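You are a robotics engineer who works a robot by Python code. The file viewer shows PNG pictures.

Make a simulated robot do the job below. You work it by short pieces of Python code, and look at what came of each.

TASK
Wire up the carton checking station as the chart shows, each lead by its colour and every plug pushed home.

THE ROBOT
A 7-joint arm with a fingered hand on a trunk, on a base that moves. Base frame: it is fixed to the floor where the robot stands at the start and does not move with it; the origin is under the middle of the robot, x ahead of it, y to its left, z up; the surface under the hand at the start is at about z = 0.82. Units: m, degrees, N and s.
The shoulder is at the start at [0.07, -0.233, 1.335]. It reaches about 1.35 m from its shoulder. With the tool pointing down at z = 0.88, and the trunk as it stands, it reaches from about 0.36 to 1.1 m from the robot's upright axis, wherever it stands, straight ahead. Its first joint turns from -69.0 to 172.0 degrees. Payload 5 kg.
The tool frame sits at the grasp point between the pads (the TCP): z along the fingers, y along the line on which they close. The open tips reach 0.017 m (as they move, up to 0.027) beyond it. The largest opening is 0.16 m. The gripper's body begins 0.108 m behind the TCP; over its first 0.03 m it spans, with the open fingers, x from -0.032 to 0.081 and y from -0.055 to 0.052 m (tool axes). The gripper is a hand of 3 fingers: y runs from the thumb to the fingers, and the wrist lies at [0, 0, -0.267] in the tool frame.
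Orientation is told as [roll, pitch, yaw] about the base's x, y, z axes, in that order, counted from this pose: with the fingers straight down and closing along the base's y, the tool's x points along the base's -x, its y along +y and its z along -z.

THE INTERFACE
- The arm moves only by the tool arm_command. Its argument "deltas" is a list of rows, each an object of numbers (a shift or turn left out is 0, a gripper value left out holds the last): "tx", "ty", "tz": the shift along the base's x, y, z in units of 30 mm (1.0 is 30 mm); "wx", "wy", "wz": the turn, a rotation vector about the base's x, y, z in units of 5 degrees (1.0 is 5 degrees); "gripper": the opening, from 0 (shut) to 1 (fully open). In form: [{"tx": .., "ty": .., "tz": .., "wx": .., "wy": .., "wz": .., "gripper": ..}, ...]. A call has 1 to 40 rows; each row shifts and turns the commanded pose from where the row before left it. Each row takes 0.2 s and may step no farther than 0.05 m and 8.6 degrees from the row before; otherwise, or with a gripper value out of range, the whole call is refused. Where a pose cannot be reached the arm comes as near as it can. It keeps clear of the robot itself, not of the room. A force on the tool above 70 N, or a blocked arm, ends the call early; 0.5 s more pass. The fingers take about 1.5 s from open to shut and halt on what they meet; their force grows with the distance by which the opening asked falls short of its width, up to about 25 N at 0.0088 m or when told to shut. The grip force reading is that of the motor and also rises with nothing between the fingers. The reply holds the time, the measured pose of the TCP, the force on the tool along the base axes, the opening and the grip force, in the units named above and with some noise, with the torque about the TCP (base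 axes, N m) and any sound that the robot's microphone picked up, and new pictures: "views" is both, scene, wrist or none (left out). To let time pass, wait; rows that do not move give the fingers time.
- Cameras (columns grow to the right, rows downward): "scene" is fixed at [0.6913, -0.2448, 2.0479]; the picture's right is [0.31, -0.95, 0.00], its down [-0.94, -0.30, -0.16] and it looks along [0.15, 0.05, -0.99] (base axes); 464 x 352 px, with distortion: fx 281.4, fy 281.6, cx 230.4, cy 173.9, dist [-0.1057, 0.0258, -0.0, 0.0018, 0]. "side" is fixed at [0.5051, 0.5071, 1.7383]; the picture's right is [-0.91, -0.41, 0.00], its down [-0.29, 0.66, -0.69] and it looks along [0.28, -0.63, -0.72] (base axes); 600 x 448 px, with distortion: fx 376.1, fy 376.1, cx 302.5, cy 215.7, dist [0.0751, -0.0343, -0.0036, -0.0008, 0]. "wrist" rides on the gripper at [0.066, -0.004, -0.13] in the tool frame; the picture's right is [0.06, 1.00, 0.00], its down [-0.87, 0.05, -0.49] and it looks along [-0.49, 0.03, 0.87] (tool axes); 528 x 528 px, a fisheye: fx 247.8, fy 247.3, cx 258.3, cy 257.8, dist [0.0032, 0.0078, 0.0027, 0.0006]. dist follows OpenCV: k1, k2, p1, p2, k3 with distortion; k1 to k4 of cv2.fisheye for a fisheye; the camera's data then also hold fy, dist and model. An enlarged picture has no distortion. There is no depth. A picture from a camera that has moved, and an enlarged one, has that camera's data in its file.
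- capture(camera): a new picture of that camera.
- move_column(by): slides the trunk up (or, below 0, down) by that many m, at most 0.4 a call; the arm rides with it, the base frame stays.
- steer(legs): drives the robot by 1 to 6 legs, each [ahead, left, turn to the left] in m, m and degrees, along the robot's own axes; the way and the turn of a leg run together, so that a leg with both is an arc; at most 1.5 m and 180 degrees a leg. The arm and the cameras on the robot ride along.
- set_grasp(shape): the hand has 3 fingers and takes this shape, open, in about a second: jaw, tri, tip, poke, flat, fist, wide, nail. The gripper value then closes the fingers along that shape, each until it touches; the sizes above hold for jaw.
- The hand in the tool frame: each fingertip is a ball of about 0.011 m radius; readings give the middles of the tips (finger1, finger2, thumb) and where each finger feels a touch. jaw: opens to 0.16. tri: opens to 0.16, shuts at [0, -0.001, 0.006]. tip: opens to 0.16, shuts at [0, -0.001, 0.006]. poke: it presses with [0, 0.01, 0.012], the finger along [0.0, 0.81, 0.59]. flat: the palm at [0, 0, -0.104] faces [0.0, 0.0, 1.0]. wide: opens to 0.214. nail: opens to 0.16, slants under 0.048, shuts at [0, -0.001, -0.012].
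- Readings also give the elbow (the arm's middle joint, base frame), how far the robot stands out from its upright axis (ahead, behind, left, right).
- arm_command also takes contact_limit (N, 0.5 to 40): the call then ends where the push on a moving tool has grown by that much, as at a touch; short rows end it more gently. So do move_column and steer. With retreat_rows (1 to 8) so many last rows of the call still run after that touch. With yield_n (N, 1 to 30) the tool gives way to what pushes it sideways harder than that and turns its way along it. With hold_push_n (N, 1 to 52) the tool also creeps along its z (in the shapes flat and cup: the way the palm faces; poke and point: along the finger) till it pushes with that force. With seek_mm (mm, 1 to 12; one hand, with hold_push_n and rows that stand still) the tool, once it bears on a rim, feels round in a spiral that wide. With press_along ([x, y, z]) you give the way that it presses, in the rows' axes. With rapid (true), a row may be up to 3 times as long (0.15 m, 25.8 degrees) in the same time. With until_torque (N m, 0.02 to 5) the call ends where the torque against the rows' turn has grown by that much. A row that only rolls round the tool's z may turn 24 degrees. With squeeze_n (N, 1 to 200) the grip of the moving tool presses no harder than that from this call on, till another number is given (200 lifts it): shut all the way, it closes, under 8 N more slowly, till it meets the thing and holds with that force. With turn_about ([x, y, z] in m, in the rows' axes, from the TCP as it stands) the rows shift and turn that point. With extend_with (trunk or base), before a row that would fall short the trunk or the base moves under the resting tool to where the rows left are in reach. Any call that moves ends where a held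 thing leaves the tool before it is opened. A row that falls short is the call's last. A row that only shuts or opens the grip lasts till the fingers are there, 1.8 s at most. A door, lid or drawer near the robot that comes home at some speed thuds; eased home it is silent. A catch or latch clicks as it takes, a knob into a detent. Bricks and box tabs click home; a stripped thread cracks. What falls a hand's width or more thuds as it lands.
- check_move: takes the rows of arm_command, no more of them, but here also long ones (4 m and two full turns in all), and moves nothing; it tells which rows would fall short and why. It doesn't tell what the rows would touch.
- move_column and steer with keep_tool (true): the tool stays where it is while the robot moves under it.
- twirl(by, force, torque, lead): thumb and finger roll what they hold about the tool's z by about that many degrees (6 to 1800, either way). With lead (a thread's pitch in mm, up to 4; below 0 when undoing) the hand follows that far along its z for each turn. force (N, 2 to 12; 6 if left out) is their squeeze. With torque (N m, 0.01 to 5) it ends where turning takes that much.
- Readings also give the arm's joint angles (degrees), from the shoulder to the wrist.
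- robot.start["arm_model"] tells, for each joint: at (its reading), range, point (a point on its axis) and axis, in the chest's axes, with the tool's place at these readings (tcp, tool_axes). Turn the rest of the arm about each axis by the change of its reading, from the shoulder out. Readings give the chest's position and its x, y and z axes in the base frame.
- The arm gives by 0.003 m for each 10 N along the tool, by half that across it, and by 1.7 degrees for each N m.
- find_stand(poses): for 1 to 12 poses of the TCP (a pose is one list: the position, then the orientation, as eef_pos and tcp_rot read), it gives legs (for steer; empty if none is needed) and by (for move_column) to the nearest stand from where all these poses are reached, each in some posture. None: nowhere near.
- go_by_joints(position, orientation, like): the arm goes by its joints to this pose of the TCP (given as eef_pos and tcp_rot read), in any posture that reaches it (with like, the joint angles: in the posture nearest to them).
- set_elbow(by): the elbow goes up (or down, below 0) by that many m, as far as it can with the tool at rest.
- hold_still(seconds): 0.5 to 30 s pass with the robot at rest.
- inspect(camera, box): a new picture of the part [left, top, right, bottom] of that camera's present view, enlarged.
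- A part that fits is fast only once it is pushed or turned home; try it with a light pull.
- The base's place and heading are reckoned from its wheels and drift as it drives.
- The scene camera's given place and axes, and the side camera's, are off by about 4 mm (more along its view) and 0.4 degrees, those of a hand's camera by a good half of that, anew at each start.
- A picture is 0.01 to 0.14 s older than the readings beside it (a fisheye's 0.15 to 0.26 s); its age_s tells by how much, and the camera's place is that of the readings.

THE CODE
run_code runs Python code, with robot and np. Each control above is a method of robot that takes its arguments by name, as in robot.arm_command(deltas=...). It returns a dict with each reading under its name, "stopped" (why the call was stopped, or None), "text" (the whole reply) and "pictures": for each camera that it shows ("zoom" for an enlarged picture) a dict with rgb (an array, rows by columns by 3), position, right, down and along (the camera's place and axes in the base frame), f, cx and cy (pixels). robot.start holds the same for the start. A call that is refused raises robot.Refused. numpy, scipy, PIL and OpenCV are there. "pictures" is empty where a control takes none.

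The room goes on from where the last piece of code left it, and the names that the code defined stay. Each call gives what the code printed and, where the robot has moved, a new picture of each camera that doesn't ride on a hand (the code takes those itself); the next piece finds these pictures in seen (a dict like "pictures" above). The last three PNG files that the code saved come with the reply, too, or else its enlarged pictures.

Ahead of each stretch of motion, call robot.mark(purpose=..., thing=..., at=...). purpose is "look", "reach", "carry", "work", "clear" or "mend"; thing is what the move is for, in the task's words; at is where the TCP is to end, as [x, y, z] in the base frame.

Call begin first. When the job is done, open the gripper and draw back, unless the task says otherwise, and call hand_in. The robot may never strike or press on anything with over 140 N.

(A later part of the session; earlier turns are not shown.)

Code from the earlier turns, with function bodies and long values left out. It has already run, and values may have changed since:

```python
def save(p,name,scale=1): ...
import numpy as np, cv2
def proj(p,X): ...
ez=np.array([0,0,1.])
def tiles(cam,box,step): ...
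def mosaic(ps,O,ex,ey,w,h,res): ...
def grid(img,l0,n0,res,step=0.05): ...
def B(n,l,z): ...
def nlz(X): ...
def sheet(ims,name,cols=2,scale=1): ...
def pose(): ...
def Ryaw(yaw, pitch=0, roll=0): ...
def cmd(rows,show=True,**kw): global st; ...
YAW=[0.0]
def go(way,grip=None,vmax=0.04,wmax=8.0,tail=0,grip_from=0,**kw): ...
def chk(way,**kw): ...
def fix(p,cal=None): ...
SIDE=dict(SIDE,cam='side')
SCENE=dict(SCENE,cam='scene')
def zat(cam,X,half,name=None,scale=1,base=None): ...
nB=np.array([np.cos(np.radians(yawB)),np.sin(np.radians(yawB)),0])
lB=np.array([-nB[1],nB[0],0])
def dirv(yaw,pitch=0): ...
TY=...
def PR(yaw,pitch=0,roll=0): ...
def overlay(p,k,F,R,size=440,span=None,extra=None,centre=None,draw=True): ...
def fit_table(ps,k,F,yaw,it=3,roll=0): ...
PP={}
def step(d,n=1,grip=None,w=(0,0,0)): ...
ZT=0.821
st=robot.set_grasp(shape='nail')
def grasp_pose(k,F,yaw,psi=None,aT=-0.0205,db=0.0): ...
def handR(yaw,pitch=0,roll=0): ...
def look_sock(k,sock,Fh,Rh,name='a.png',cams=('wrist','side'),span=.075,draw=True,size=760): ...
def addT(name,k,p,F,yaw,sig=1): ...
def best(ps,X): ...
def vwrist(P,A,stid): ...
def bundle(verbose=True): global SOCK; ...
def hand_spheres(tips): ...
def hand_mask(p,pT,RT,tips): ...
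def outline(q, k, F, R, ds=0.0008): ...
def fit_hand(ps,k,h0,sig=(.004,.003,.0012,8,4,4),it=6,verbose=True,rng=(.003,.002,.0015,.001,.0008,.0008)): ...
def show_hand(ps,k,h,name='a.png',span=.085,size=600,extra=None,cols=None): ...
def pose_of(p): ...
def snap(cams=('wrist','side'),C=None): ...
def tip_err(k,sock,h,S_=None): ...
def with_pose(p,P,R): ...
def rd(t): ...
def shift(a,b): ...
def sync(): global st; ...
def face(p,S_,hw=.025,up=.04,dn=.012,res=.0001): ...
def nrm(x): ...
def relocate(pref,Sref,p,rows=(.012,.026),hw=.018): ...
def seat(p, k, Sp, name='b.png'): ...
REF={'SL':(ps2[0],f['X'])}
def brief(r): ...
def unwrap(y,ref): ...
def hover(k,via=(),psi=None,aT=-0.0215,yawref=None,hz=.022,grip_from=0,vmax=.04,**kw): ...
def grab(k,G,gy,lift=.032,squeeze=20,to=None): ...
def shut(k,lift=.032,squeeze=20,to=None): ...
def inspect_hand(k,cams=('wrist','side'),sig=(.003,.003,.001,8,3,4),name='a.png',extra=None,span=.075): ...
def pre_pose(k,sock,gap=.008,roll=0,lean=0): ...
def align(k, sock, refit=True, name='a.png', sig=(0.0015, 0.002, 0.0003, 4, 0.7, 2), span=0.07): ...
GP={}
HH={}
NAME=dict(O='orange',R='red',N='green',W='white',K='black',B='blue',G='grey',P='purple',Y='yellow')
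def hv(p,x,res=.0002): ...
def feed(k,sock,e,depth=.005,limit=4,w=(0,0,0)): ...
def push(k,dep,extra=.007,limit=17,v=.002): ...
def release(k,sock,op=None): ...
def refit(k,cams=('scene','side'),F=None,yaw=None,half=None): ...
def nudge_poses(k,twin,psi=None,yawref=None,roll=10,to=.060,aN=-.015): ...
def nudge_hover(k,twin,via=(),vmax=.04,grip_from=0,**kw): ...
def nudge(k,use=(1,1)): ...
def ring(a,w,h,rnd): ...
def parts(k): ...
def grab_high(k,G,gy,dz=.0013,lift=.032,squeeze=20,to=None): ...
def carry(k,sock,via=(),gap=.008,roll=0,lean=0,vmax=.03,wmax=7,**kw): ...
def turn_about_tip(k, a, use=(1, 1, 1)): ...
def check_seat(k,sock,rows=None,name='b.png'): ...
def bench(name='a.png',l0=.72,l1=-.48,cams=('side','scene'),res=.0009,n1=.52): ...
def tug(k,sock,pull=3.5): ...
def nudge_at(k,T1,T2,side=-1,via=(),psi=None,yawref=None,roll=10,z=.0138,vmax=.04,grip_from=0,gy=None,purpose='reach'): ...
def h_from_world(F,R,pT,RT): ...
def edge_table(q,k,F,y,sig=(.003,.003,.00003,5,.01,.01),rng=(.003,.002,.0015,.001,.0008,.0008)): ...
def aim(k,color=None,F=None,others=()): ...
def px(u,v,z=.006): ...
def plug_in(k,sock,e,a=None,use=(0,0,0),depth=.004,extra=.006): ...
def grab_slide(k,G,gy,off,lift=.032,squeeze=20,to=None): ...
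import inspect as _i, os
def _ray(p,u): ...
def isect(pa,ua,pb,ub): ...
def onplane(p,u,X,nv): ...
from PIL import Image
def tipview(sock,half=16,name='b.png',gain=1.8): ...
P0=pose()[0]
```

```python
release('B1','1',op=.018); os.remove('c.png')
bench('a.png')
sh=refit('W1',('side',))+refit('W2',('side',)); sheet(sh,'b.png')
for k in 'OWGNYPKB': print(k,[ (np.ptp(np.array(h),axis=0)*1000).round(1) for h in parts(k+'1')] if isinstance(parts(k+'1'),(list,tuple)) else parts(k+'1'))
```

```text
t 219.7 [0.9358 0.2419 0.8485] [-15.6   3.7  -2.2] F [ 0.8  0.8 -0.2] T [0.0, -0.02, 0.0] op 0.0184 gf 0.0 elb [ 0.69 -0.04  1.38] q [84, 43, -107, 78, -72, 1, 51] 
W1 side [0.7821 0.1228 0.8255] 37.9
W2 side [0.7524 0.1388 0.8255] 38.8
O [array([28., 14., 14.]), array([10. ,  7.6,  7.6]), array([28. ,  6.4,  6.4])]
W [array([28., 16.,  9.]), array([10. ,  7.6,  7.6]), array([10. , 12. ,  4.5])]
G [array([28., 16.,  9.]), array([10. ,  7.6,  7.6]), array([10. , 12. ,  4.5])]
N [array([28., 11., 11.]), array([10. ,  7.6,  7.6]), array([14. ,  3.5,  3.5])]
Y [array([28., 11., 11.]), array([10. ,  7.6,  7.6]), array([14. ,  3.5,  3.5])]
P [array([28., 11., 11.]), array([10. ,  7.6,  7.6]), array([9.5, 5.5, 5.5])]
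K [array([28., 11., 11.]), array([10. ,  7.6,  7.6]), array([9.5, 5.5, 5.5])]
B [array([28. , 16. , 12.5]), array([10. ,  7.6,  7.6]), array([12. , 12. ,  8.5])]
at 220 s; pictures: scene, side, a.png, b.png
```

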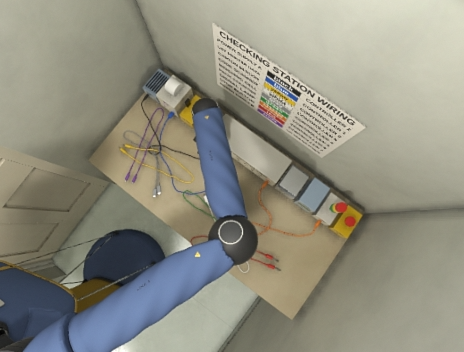

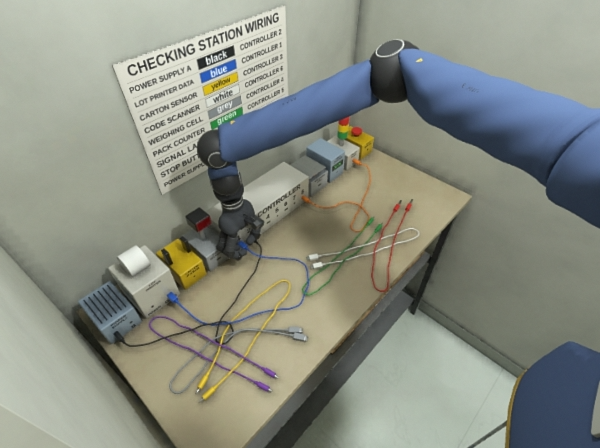

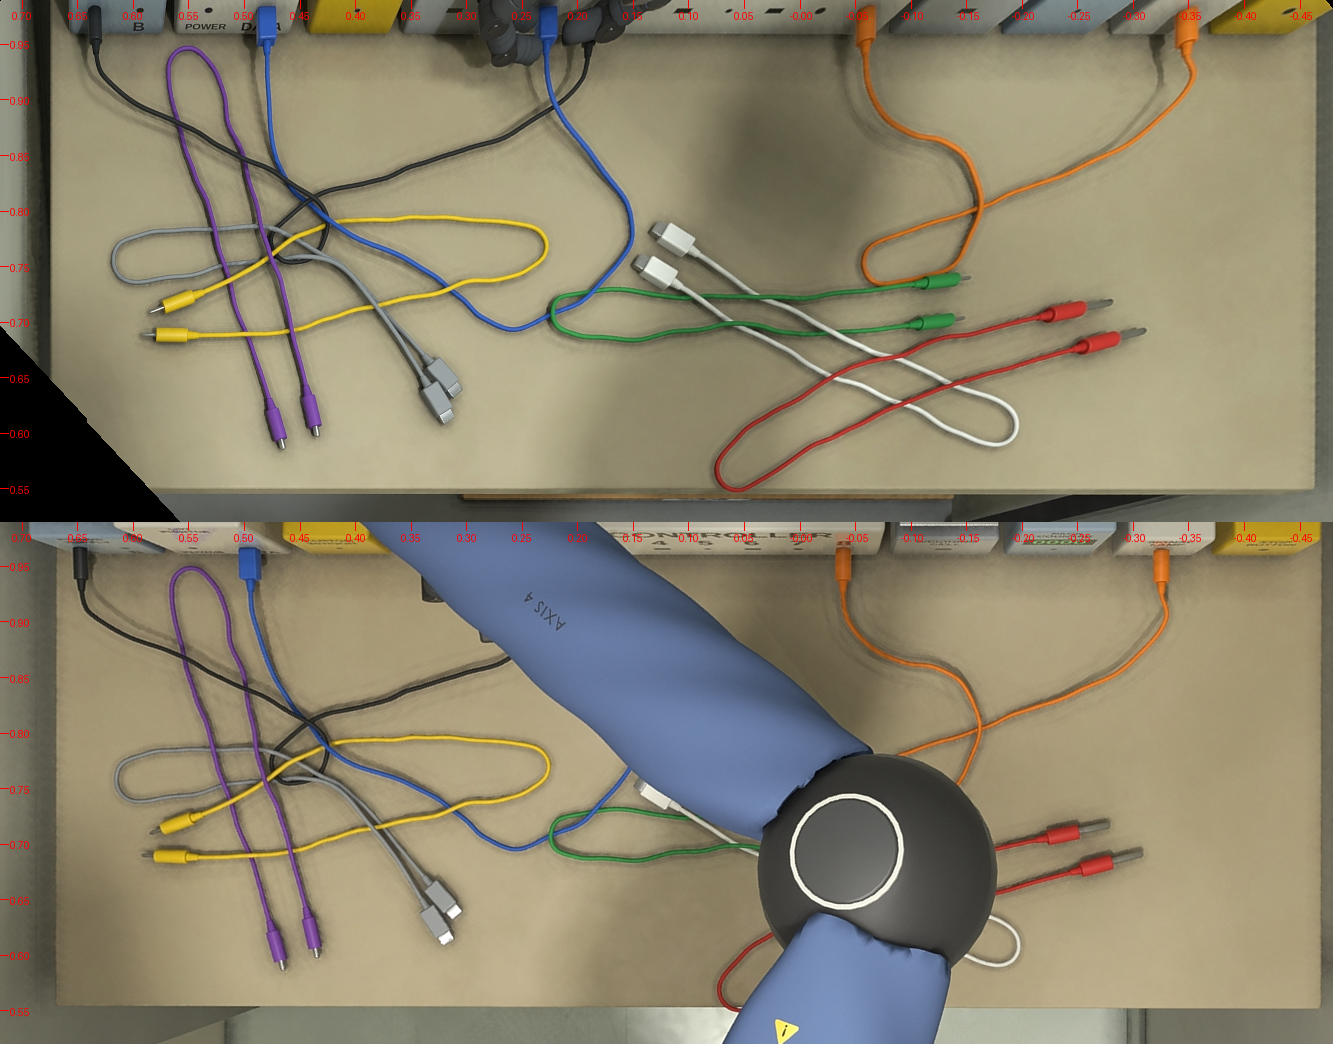

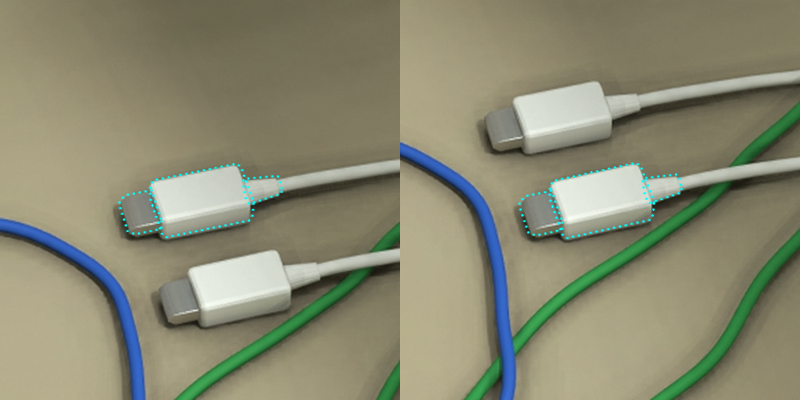

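```python
def slide_out(k,via,side=1,dist=.027,yawref=None,aT=-.0215,lat0=.019,back=.008,grip_from=0,vmax=.04,dyaw=0,roll=0):
    F,y=PP[k]; d=dirv(y); s=np.cross(ez,d)*side; GP[k]=(None,aT); G,gy=grasp_pose(k,F,y,*GP[k]); gy=unwrap(gy,YAW[0] if yawref is None else yawref)
    A=(gy,0,roll); R=Ryaw(*A); tip=np.array([-.015,.0405,-.003]) if side>0 else np.array([0,-.0415,-.0035])
    def T(lat,h): X=F-d*back+s*lat; X[2]=ZT+h; return X-R@tip
    r=TY[k[0]]['w']/2+.010
    way=[(v[0],v[1]) if isinstance(v,tuple) else (v,(YAW[0],0,0)) for v in via]+[(T(lat0+.001,.07),A),(T(lat0,.027),A)]
    chk(way,vmax=vmax); PP[k]=(F-s*dist,y+dyaw); G,gy2=grasp_pose(k,*PP[k],*GP[k]); gy2=unwrap(gy2,gy)
    robot.mark(purpose='reach',thing=NAME[k[0]]+' lead plug',at=G.tolist())
    go(way,grip=.06,vmax=vmax,grip_from=grip_from); sync()
    go([(T(lat0-.001,.022),A),(T(r-.006,.0148),A),(T(r-dist,.0143),A)],vmax=.006,contact_limit=5)
    if st['stopped']: return False
    go([(G+ez*.022,(gy2,0,0))],grip=TY[k[0]]['w']+.008,vmax=.005,wmax=3,tail=2); return True
P,R=pose(); y0=YAW[0]
ok=slide_out('W1',via=[(P+ez*.04-nB*.012,(y0,2,-2))],side=1,yawref=45,grip_from=2)
if ok: G,gy=aim('W1')
```

```text
11 rows; every row is in reach
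t 222.2 [0.7918 0.0962 0.8461] [48.2  0.  -0.1] F [-0.2  0.6 -0.6] T [0.01, -0.02, 0.03] op 0.0601 gf 0.1 elb [ 0.58 -0.21  1.41] q [86, 65, -115, 104, -63, -9, -10] 
t 224.3 [0.8157 0.0811 0.8331] [48.2  0.  -0.1] F [-1.1 -0.2  0. ] T [0.01, -0.01, 0.01] op 0.0602 gf 0.2 elb [ 0.59 -0.21  1.4 ] q [85, 64, -114, 100, -62, -7, -14]  touch: [[0.0159, 0.0352, 0.0051], -, -]
t 226.2 [0.794  0.0878 0.8431] [47.5 -0.3  0.3] F [-0.2  0.3 -0.3] T [0.03, -0.03, -0.02] op 0.0236 gf 0.1 elb [ 0.58 -0.22  1.41] q [87, 66, -115, 104, -63, -8, -11] 
plug [0.8092 0.1059 0.8255] 24.9 moved [ 0.5 -4.9] hand err a,b,z [ 1.5 -0.8 22. ] yaw err 12.7
at 226 s; pictures: scene, side, a.png
```

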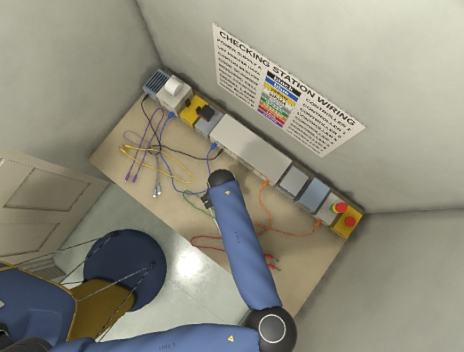

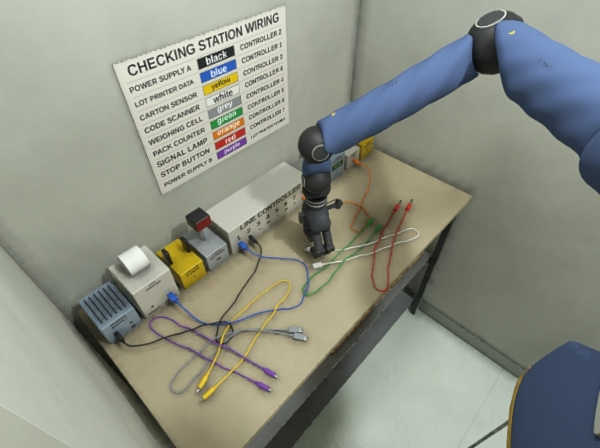

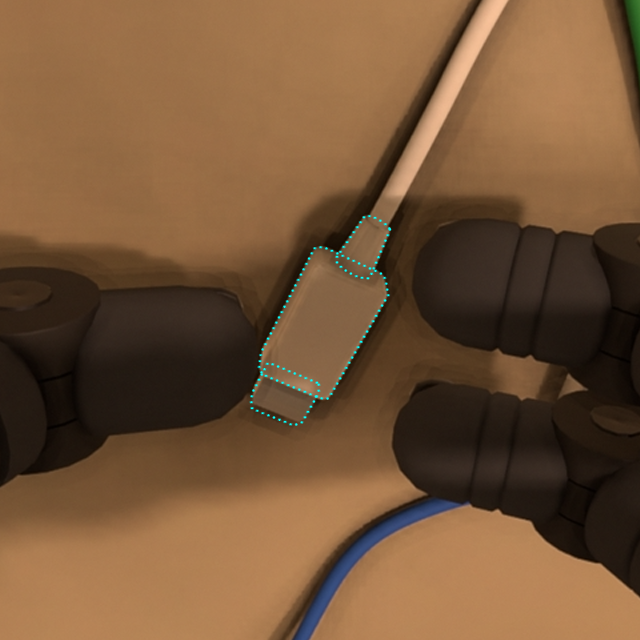

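```python
grab_high('W1',G,gy,dz=.0006,to='6')
HH['W1'][5]=-3
inspect_hand('W1',cams=('wrist','side'),sig=(.003,.003,.002,8,4,1.5))
```

```text
t 227.8 [0.7902 0.088  0.8202] [35.2  0.3 -0.1] F [0.3 0.2 0.6] T [0.02, -0.02, 0.0] op 0.0236 gf 0.0 elb [ 0.58 -0.22  1.39] q [84, 65, -114, 103, -62, -9, 1] 
z 0.8200550490895626
t 229.1 [0.7904 0.088  0.8205] [35.3  0.2 -0.1] F [0.2 0.1 0.3] T [0.05, -0.02, 0.01] op 0.0079 gf 2.7 elb [ 0.58 -0.22  1.39] q [84, 65, -114, 103, -62, -9, 1]  touch: [[0.0124, 0.0033, -0.0056], [-0.0132, 0.006, -0.0098], [-0.0012, -0.0082, -0.0093]]
t 230.1 [0.7914 0.0862 0.8367] [35.3  0.2 -0.1] F [-0.7 -1.  -0.7] T [0.01, 0.04, 0.02] op 0.0078 gf 4.7 elb [ 0.58 -0.22  1.4 ] q [86, 65, -115, 104, -63, -9, 2]  touch: [[0.0132, 0.0037, -0.0042], [-0.0142, 0.0056, -0.0091], [-0.0035, -0.0084, -0.0091]]
t 231.0 [0.7909 0.0879 0.8528] [35.3  0.2 -0.1] F [-0.7 -0.1 -0.3] T [-0.01, 0.02, -0.03] op 0.0054 gf 20.2 elb [ 0.58 -0.23  1.41] q [87, 66, -114, 105, -64, -8, 2]  touch: [[0.0109, 0.0038, -0.0031], [-0.014, 0.0066, -0.0078], [-0.0043, -0.0076, -0.0061]]
[[0.0149, 0.0104, -0.0118], [-0.0158, 0.0134, -0.0111], [-0.0004, -0.0168, -0.013]]
hand fit F [-23.1  -3.   -5.6] psi,pitch,roll [ 6.1 -5.2 -2.5] tip [-33.   -4.   -4.7] +- [0.1 0.1 0.2] [0.3 1.1 1.2]
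at 232 s; pictures: scene, side, a.png
```

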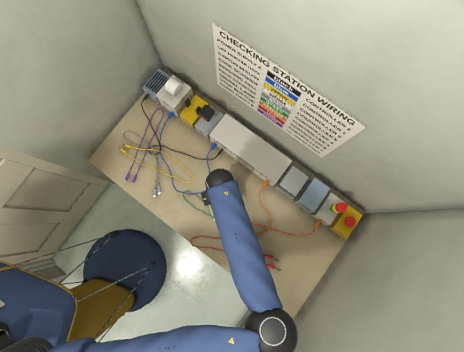

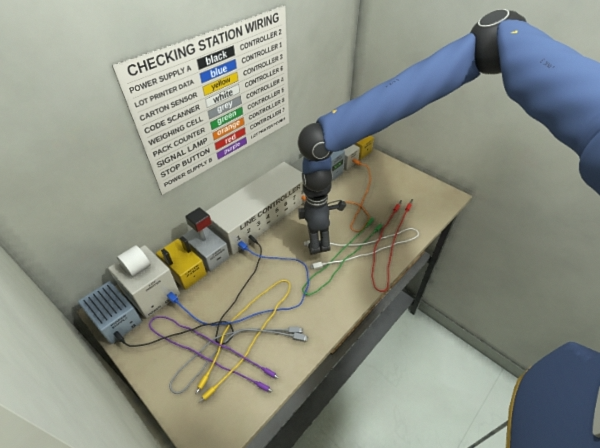

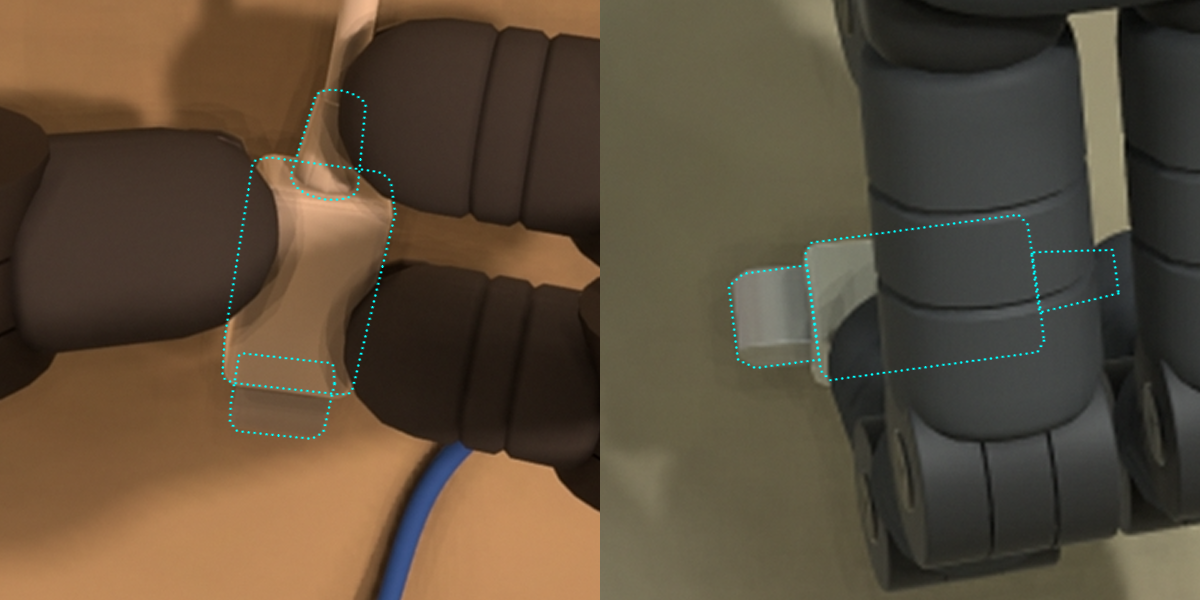

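```python
F,y=PP['W2']; sh=[]
p=zat('side',F-dirv(y)*.01,14)
for h in (.009,.011):
    TY['W']['h']=h; F0=F.copy(); F0[2]=ZT+h/2
    f,yy=fit_table([p],'W2',F0,y,it=4); print(h,nlz(f),yy); sh.append(overlay(p,'W2',f,PR(yy),size=600,span=.06))
sheet(sh,'b.png')
HH['W1']=np.array([-.023,-.003,-.0047,6,1,-3]); inspect_hand('W1',cams=('wrist','side'),sig=(.003,.003,.002,8,4,1.5))
```

```text
0.009 [0.7516 0.1383 0.8255] 40.48494748387461
0.011 [0.7514 0.1381 0.8265] 39.40939782521045
hand fit F [-23.1  -2.9  -5.3] psi,pitch,roll [ 6.2 -5.4 -2.2] tip [-33.   -4.   -4.3] +- [0.2 0.1 0.2] [0.3 1.  1.2]
at 235 s; pictures: b.png, a.png
```

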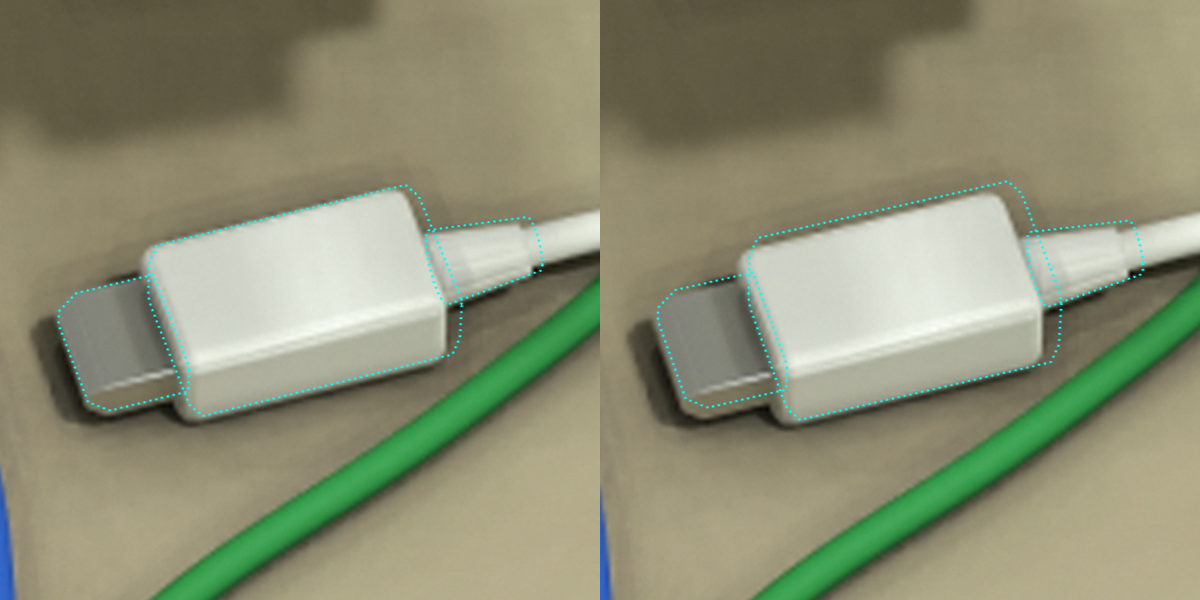

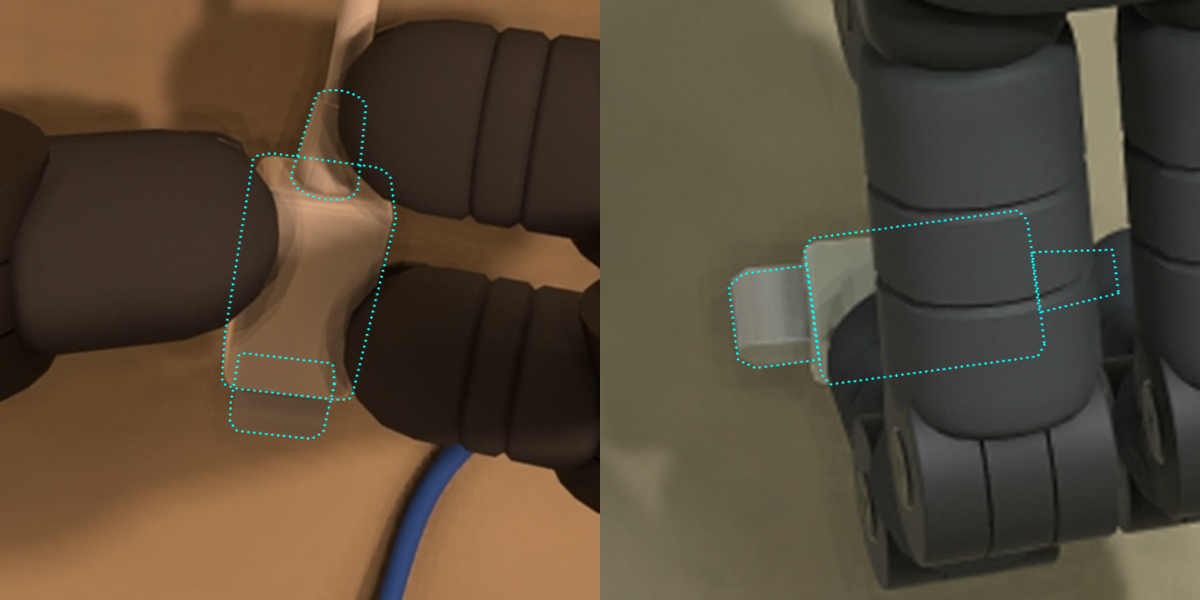

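```python
TY['W']['h']=TY['G']['h']=.0095
HH['W1']=np.array([-.023,-.003,-.0047,6,1,-3]); inspect_hand('W1',cams=('wrist','side'),sig=(.003,.003,.002,8,.25,1.))
e,a=carry('W1','6',via=[(B(.84,.06,.862),(10,0,1))]); print(e,a)
tipview('6',half=22)
```

```text
hand fit F [-23.5  -2.8  -5.8] psi,pitch,roll [ 6.4  0.9 -2.8] tip [-33.4  -3.9  -6. ] +- [0.1 0.1 0.2] [0.3 0.2 0.9]
to [0.9192 0.0418 0.8471] [-12.7   0.6   2.9]
t 237.2 [0.921  0.0404 0.8465] [-12.8   0.5   2.6] F [ 0.1 -0.1  0.1] T [-0.01, 0.0, 0.01] op 0.0051 gf 19.9 elb [ 0.6  -0.19  1.4 ] q [83, 62, -109, 83, -64, 2, 35]  touch: [[0.011, 0.0038, -0.0034], [-0.0151, 0.007, -0.0087], [-0.0034, -0.0084, -0.0064]]
hand fit F [-23.8  -2.9  -5.7] psi,pitch,roll [ 6.4  1.1 -1.9] tip [-33.7  -4.   -5.9] +- [0.2 0.1 0.3] [0.3 0.7 1.5]
socket seen off by [-0.  -0.5  0.1] size [13.   5.4]
tip-socket n,l,z [-5.6 -0.8 -0.6] yaw,pitch,roll -0.2 0.5 0.7
[-0.0056 -0.0008 -0.0006] [-0.1871  0.5309  0.7281]
n [-3.83 19.31] l [24.98  2.54] z [ 0.34 16.9 ]
at 238 s; pictures: scene, side, a.png, b.png
```

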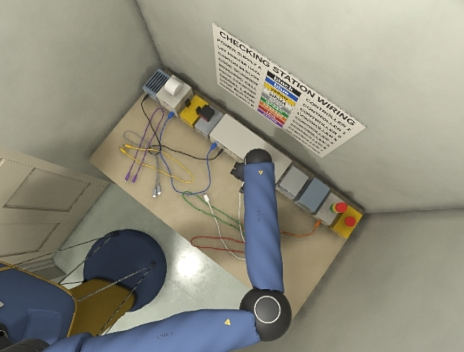

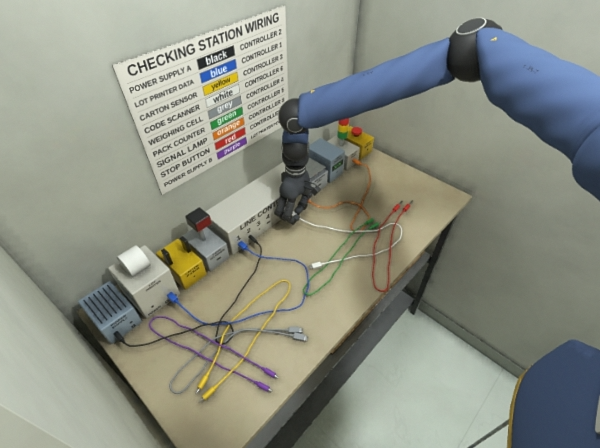

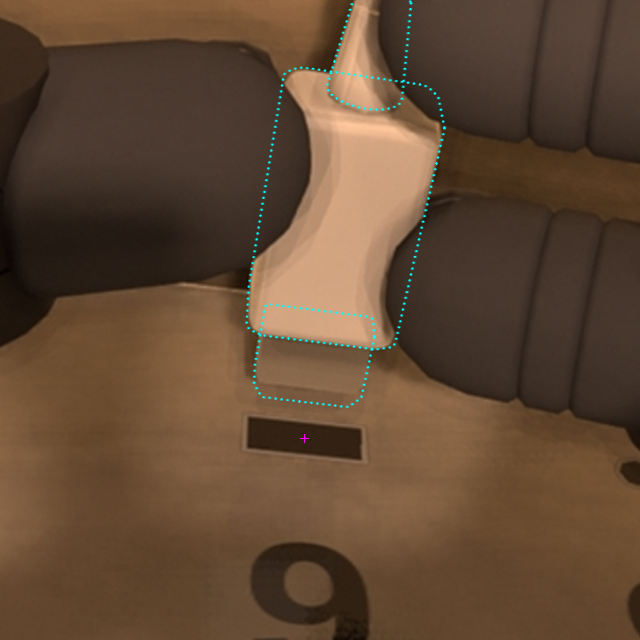

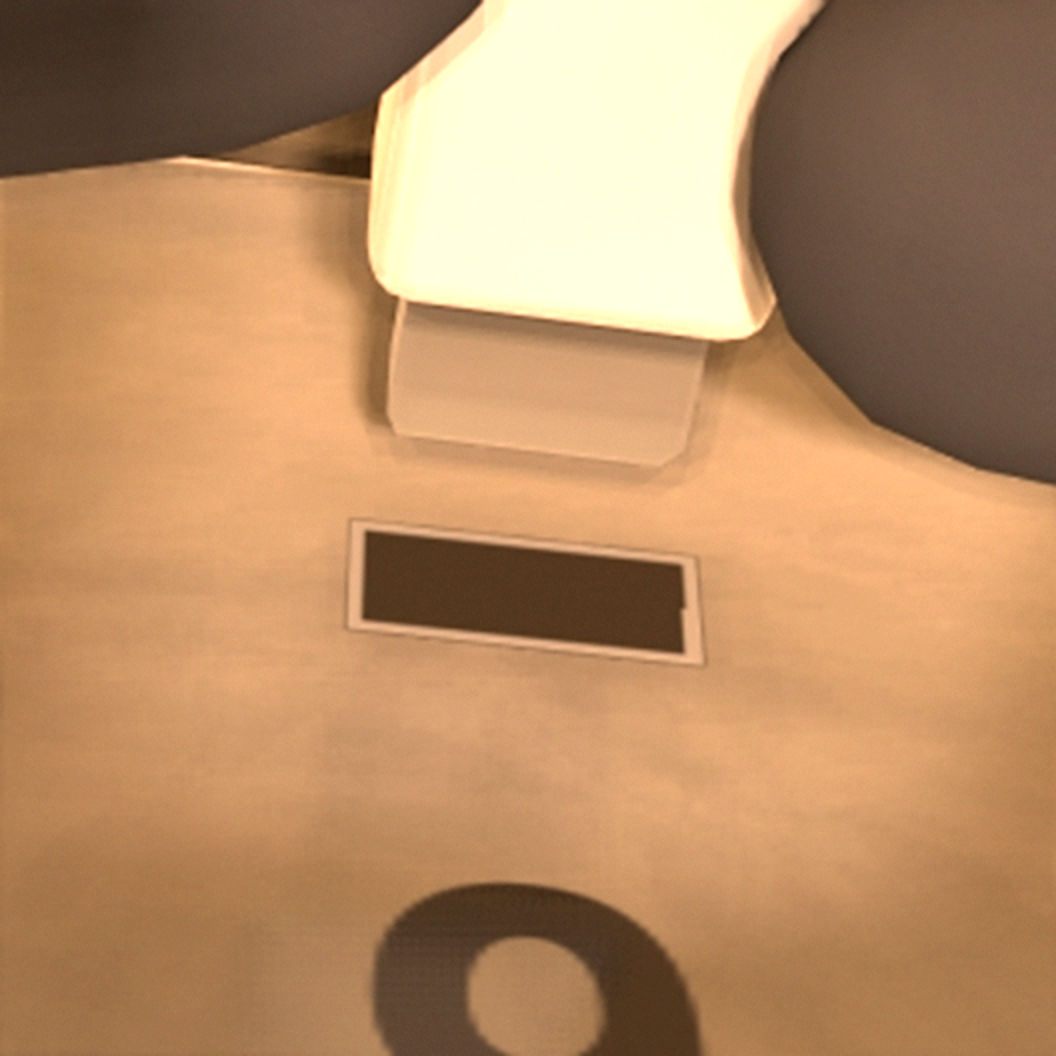

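```python
os.remove('a.png')
r=plug_in('W1','6',e,np.array([.6,0,2.5]),use=(1,0,1)); print(r)
```

```text
t 239.3 [0.9298 0.0416 0.8479] [-13.7   0.7   0.1] F [-3.5  1.3  1.9] T [-0.02, 0.01, 0.03] op 0.0049 gf 20.6 elb [ 0.61 -0.18  1.39] q [84, 60, -109, 82, -65, 1, 36]  touch: [[0.0101, 0.0042, -0.0019], [-0.014, 0.0072, -0.0074], [-0.0036, -0.0081, -0.0061]]
depth mm 3.5
t 242.3 [0.9371 0.0414 0.8484] [-13.7   0.7   0.1] F [-18.    1.6   3.3] T [-0.06, -0.11, 0.02] op 0.0035 gf 25.2 elb [ 0.62 -0.17  1.39] q [84, 59, -109, 80, -66, 1, 35]  touch: [[0.012, 0.0042, -0.0028], [-0.0139, 0.0065, -0.0077], [-0.0039, -0.008, -0.0066]] heard: snap
hand depth mm 10.3
match 0.94 gap mm 0.2
True
at 242 s; pictures: scene, side, b.png
```

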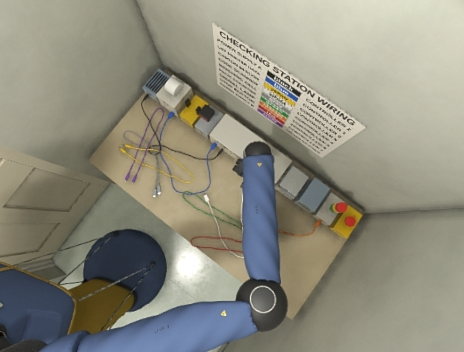

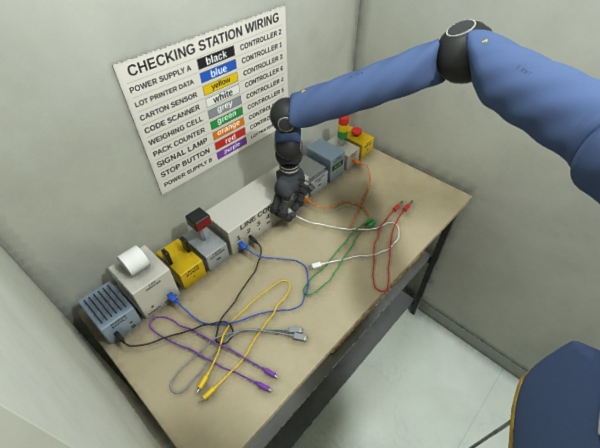

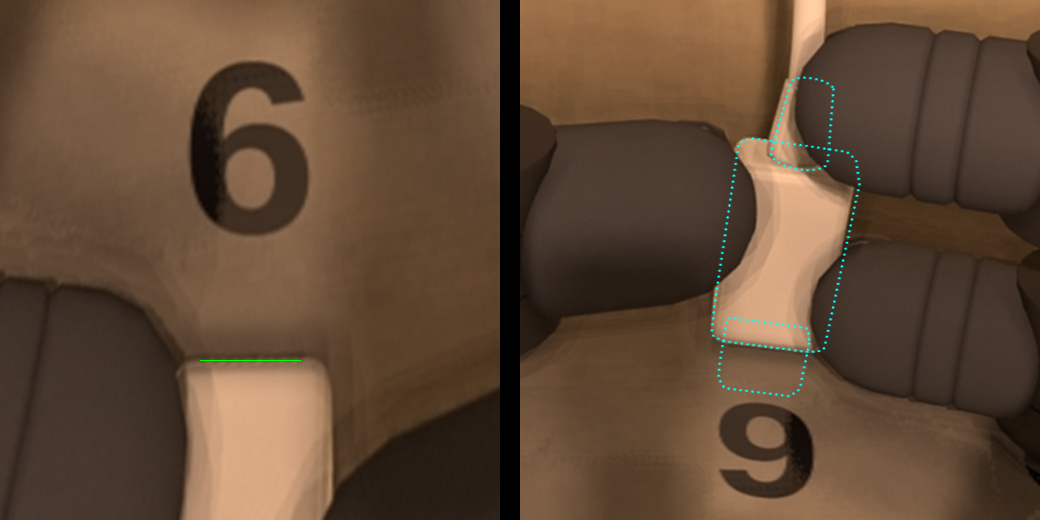

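```python
g=tug('W1','6'); F=np.array(st.get('mean force',st['wrist_force']))@nB
if g<.001 and F>1.5:
    release('W1','6',op=.02); os.remove('c.png'); os.remove('b.png'); bench('a.png')
```

```text
t 243.2 [0.937  0.0416 0.8484] [-13.7   0.6   0.1] F [-6.   0.1  3.6] T [-0.06, -0.08, -0.06] op 0.0035 gf 24.7 elb [ 0.62 -0.17  1.39] q [84, 59, -109, 80, -66, 1, 35]  touch: [[0.012, 0.0045, -0.0031], [-0.0136, 0.007, -0.008], [-0.0043, -0.0077, -0.0053]]
t 244.1 [0.9365 0.0416 0.8486] [-13.6   0.5   0.2] F [3.1 0.3 2.2] T [-0.02, -0.02, -0.02] op 0.0035 gf 25.0 elb [ 0.61 -0.17  1.39] q [84, 60, -109, 81, -66, 1, 35]  touch: [[0.0122, 0.0041, -0.0037], [-0.014, 0.007, -0.0068], [-0.0038, -0.0088, -0.0055]]
match 0.94 gap mm 0.2
t 245.7 [0.9365 0.0407 0.8494] [-13.6   0.7   0.2] F [0.6 0.7 0. ] T [0.02, 0.0, 0.0] op 0.0205 gf 0.1 elb [ 0.61 -0.18  1.39] q [84, 60, -109, 80, -66, 1, 35]
at 246 s; pictures: scene, side, a.png
```

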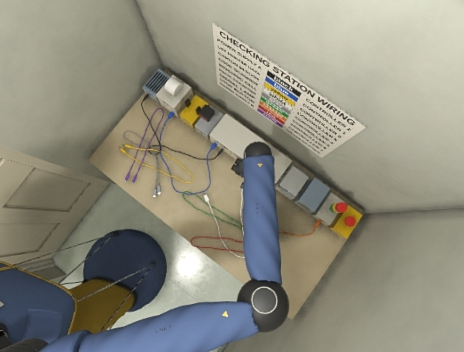

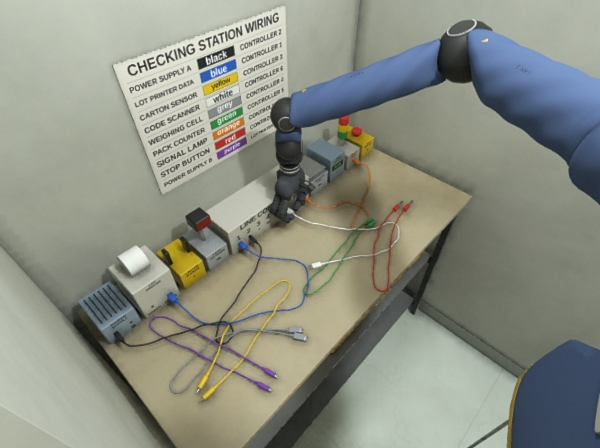

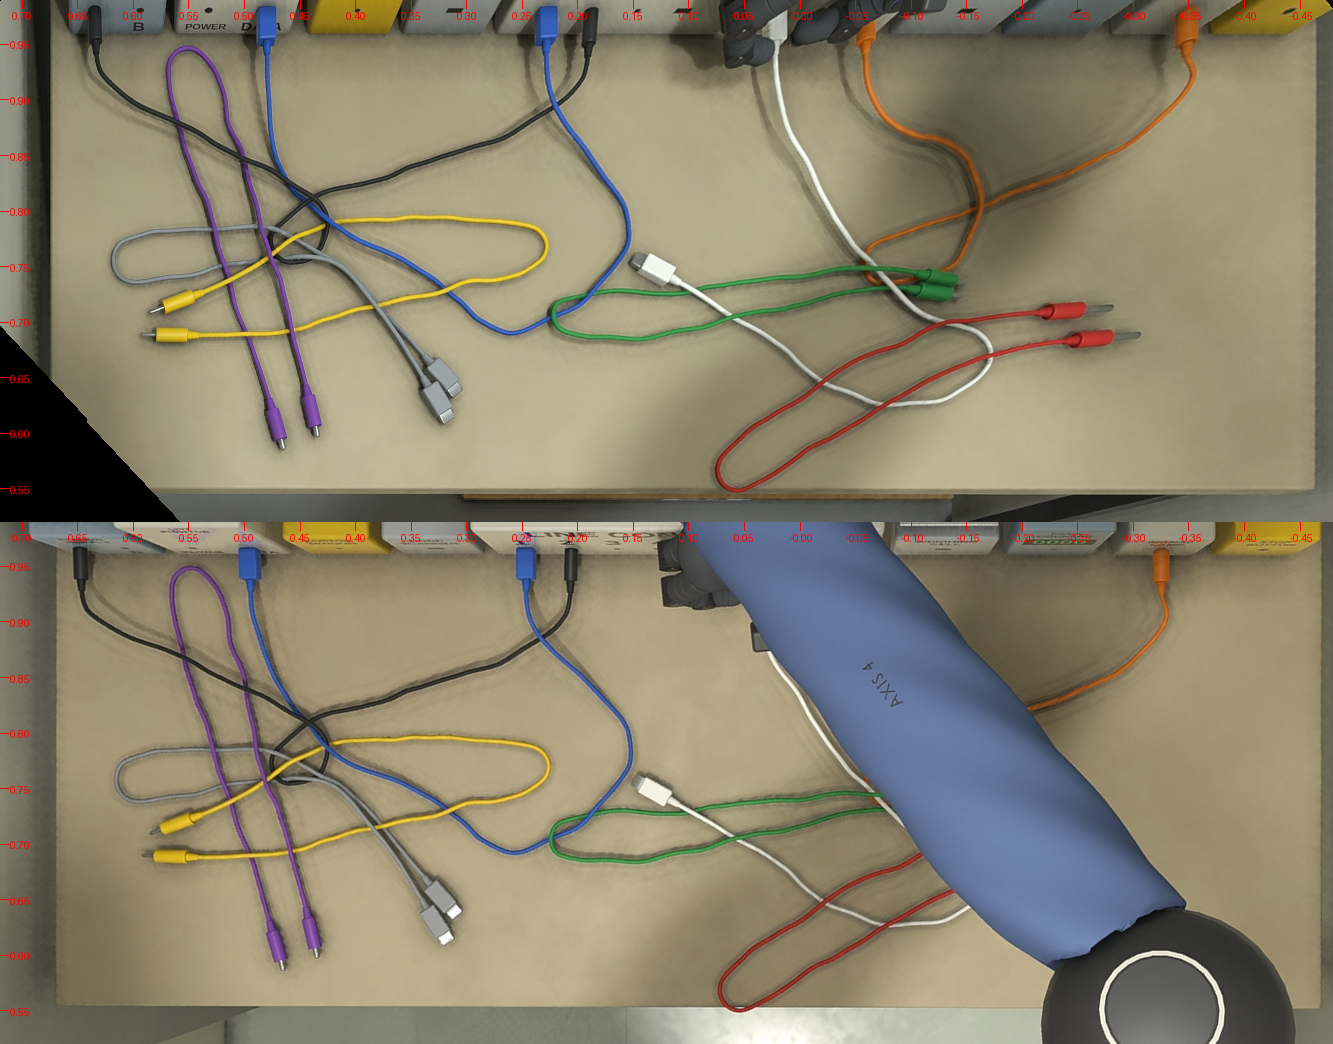

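```python
X=B(.73,-.12,.826)
p1=zat('side',X,32); p2=zat('side',X,14)
sheet([np.array(Image.fromarray(p['rgb']).resize((800,596),Image.BICUBIC)) for p in (p1,p2)],'a.png')
```

```text
at 246 s; pictures: a.png
```

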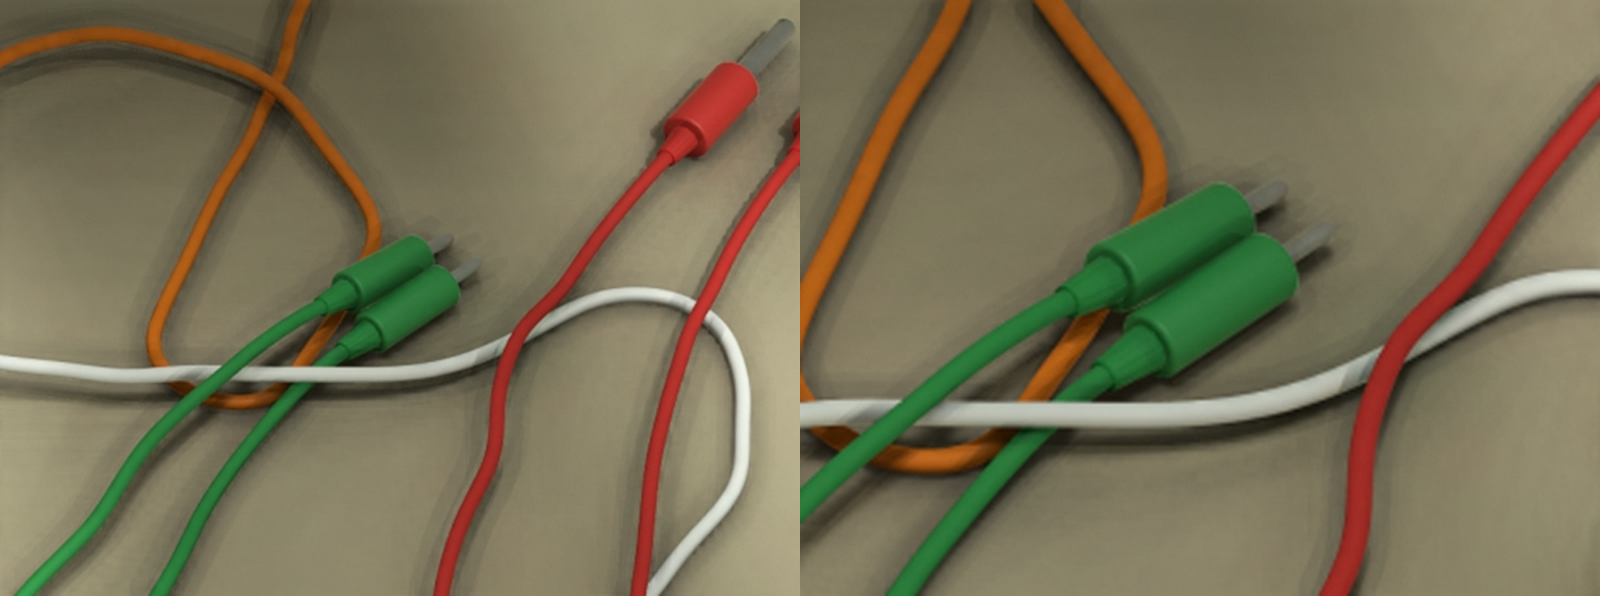

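```python
def patch(n0,n1,l0,l1,res=.00022,cam='side',t=60,z=.826):
    base={'side':SIDE,'scene':SCENE}[cam]; uv=proj(fix(base),np.array([B(n,l,z) for n in (n0,n1) for l in (l0,l1)]))
    H,W=base['rgb'].shape[:2]; box=[max(0,uv[:,0].min()),max(0,uv[:,1].min()),min(W,uv[:,0].max()),min(H,uv[:,1].max())]
    ps_=tiles(cam,box,t); img=mosaic([fix(p) for p in ps_],l0*lB+n1*nB+z*ez,-lB,-nB,int((l0-l1)/res),int((n1-n0)/res),res)
    return grid(img,l0,n1,res)
save(patch(.66,.88,.63,.30,t=90),'a.png')
```

```text
Traceback (most recent call last):
  File "code122", line 6, in <module>
    save(patch(.66,.88,.63,.30,t=90),'a.png')
    ~~~~^^^^^^^^^^^^^^^^^^^^^^^^^^^^^^^^^^^^^
  File "code1", line 8, in save
    im=Image.fromarray(p['rgb'] if isinstance(p,dict) else p)
TypeError: a bytes-like object is required, not 'Image'
at 246 s; pictures: 965_zoom.png, 966_zoom.png, 967_zoom.png
```

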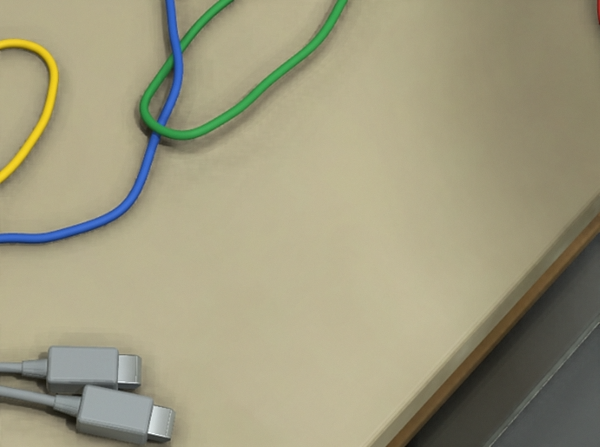

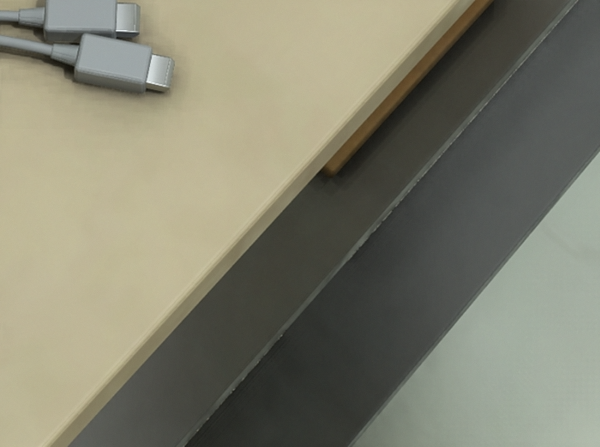

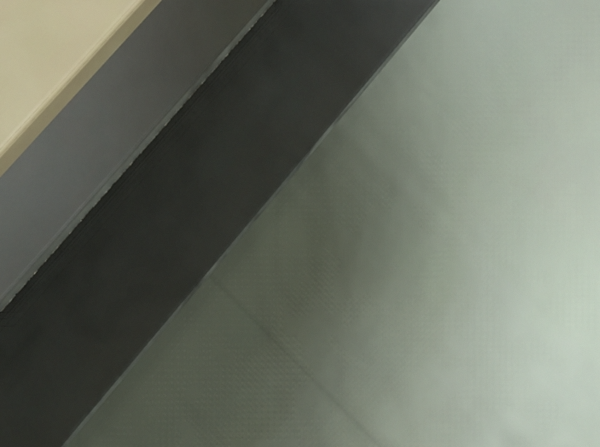

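```python
save(np.array(patch(.66,.88,.63,.30,t=90)),'a.png')
```

```text
at 246 s; pictures: a.png
```

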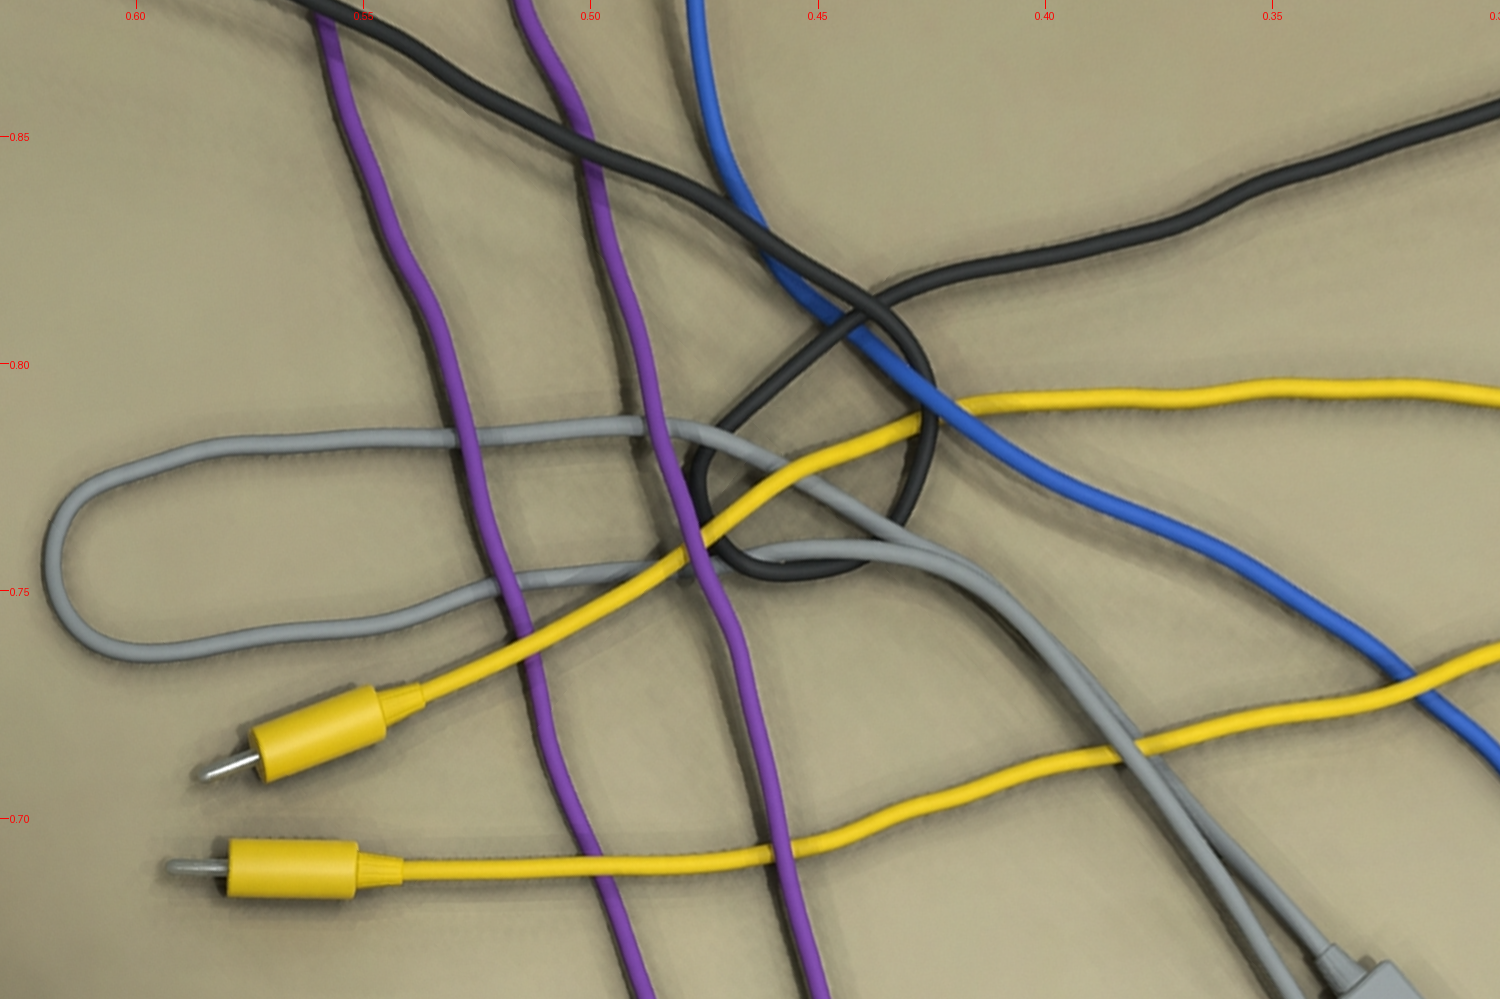

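```python
def slide_out(k,via,side=1,dist=.027,yawref=None,aT=-.0215,lat0=.019,back=.008,grip_from=0,vmax=.04,dyaw=0,roll=0,gyoff=0,h=.0148,dlat=0):
    F,y=PP[k]; d=dirv(y); s=np.cross(ez,d)*side; GP[k]=(None,aT); G,gy=grasp_pose(k,F,y,*GP[k]); gy=unwrap(gy,YAW[0] if yawref is None else yawref)
    A=(gy+gyoff,0,roll); R=Ryaw(*A); tip=np.array([-.015,.0405,-.003]) if side>0 else np.array([0,-.0415,-.0035])
    def T(lat,h): X=F-d*back+s*lat; X[2]=ZT+h; return X-R@tip
    r=TY[k[0]]['w']/2+.010
    way=[(v[0],v[1]) if isinstance(v,tuple) else (v,(YAW[0],0,0)) for v in via]+[(T(lat0+.001,.07),A),(T(lat0,.027),A)]
    chk(way,vmax=vmax); PP[k]=(F-s*(dist+dlat),y+dyaw); G,gy2=grasp_pose(k,*PP[k],*GP[k]); gy2=unwrap(gy2,gy)
    robot.mark(purpose='reach',thing=NAME[k[0]]+' lead plug',at=G.tolist())
    go(way,grip=.06,vmax=vmax,grip_from=grip_from); sync()
    go([(T(lat0-.001,.022),A),(T(r-.006,h),A),(T(r-dist,h-.0005),A)],vmax=.006,contact_limit=5)
    if st['stopped']: return False
    go([(G+ez*.022,(gy2,0,0))],grip=TY[k[0]]['w']+.008,vmax=.005,wmax=3,tail=2); return True
sh=refit('W2',('side',),F=(.7516,.1383),yaw=40)
P,R=pose(); y0=YAW[0]
ok=slide_out('W2',via=[(P+ez*.04-nB*.012,(y0,0,0))],side=1,yawref=45,grip_from=2,gyoff=-9,dyaw=-13,h=.016,dist=.03,dlat=.003,back=.011)
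if ok: G,gy=aim('W2')
```

```text
W2 side [0.7541 0.1406 0.8257] 41.5
10 rows; every row is in reach
t 248.2 [0.7597 0.1104 0.8442] [42.6 -0.1  0. ] F [-0.1  0.2  0.2] T [-0.03, -0.02, 0.03] op 0.0597 gf 0.1 elb [ 0.57 -0.22  1.4 ] q [85, 65, -114, 108, -64, -11, -2] 
t 250.0 [0.7716 0.0994 0.8352] [42.6 -0.1  0.5] F [-2.1 -0.2  3. ] T [0.12, 0.04, 0.04] op 0.0606 gf 0.1 elb [ 0.58 -0.22  1.4 ] q [84, 66, -113, 106, -63, -10, -4] stopped in row 6: the force on the tool changed by as much a touch: [-, [-0.0151, 0.0352, 0.004], -]
at 250 s; pictures: scene, side, 977_zoom.png
```

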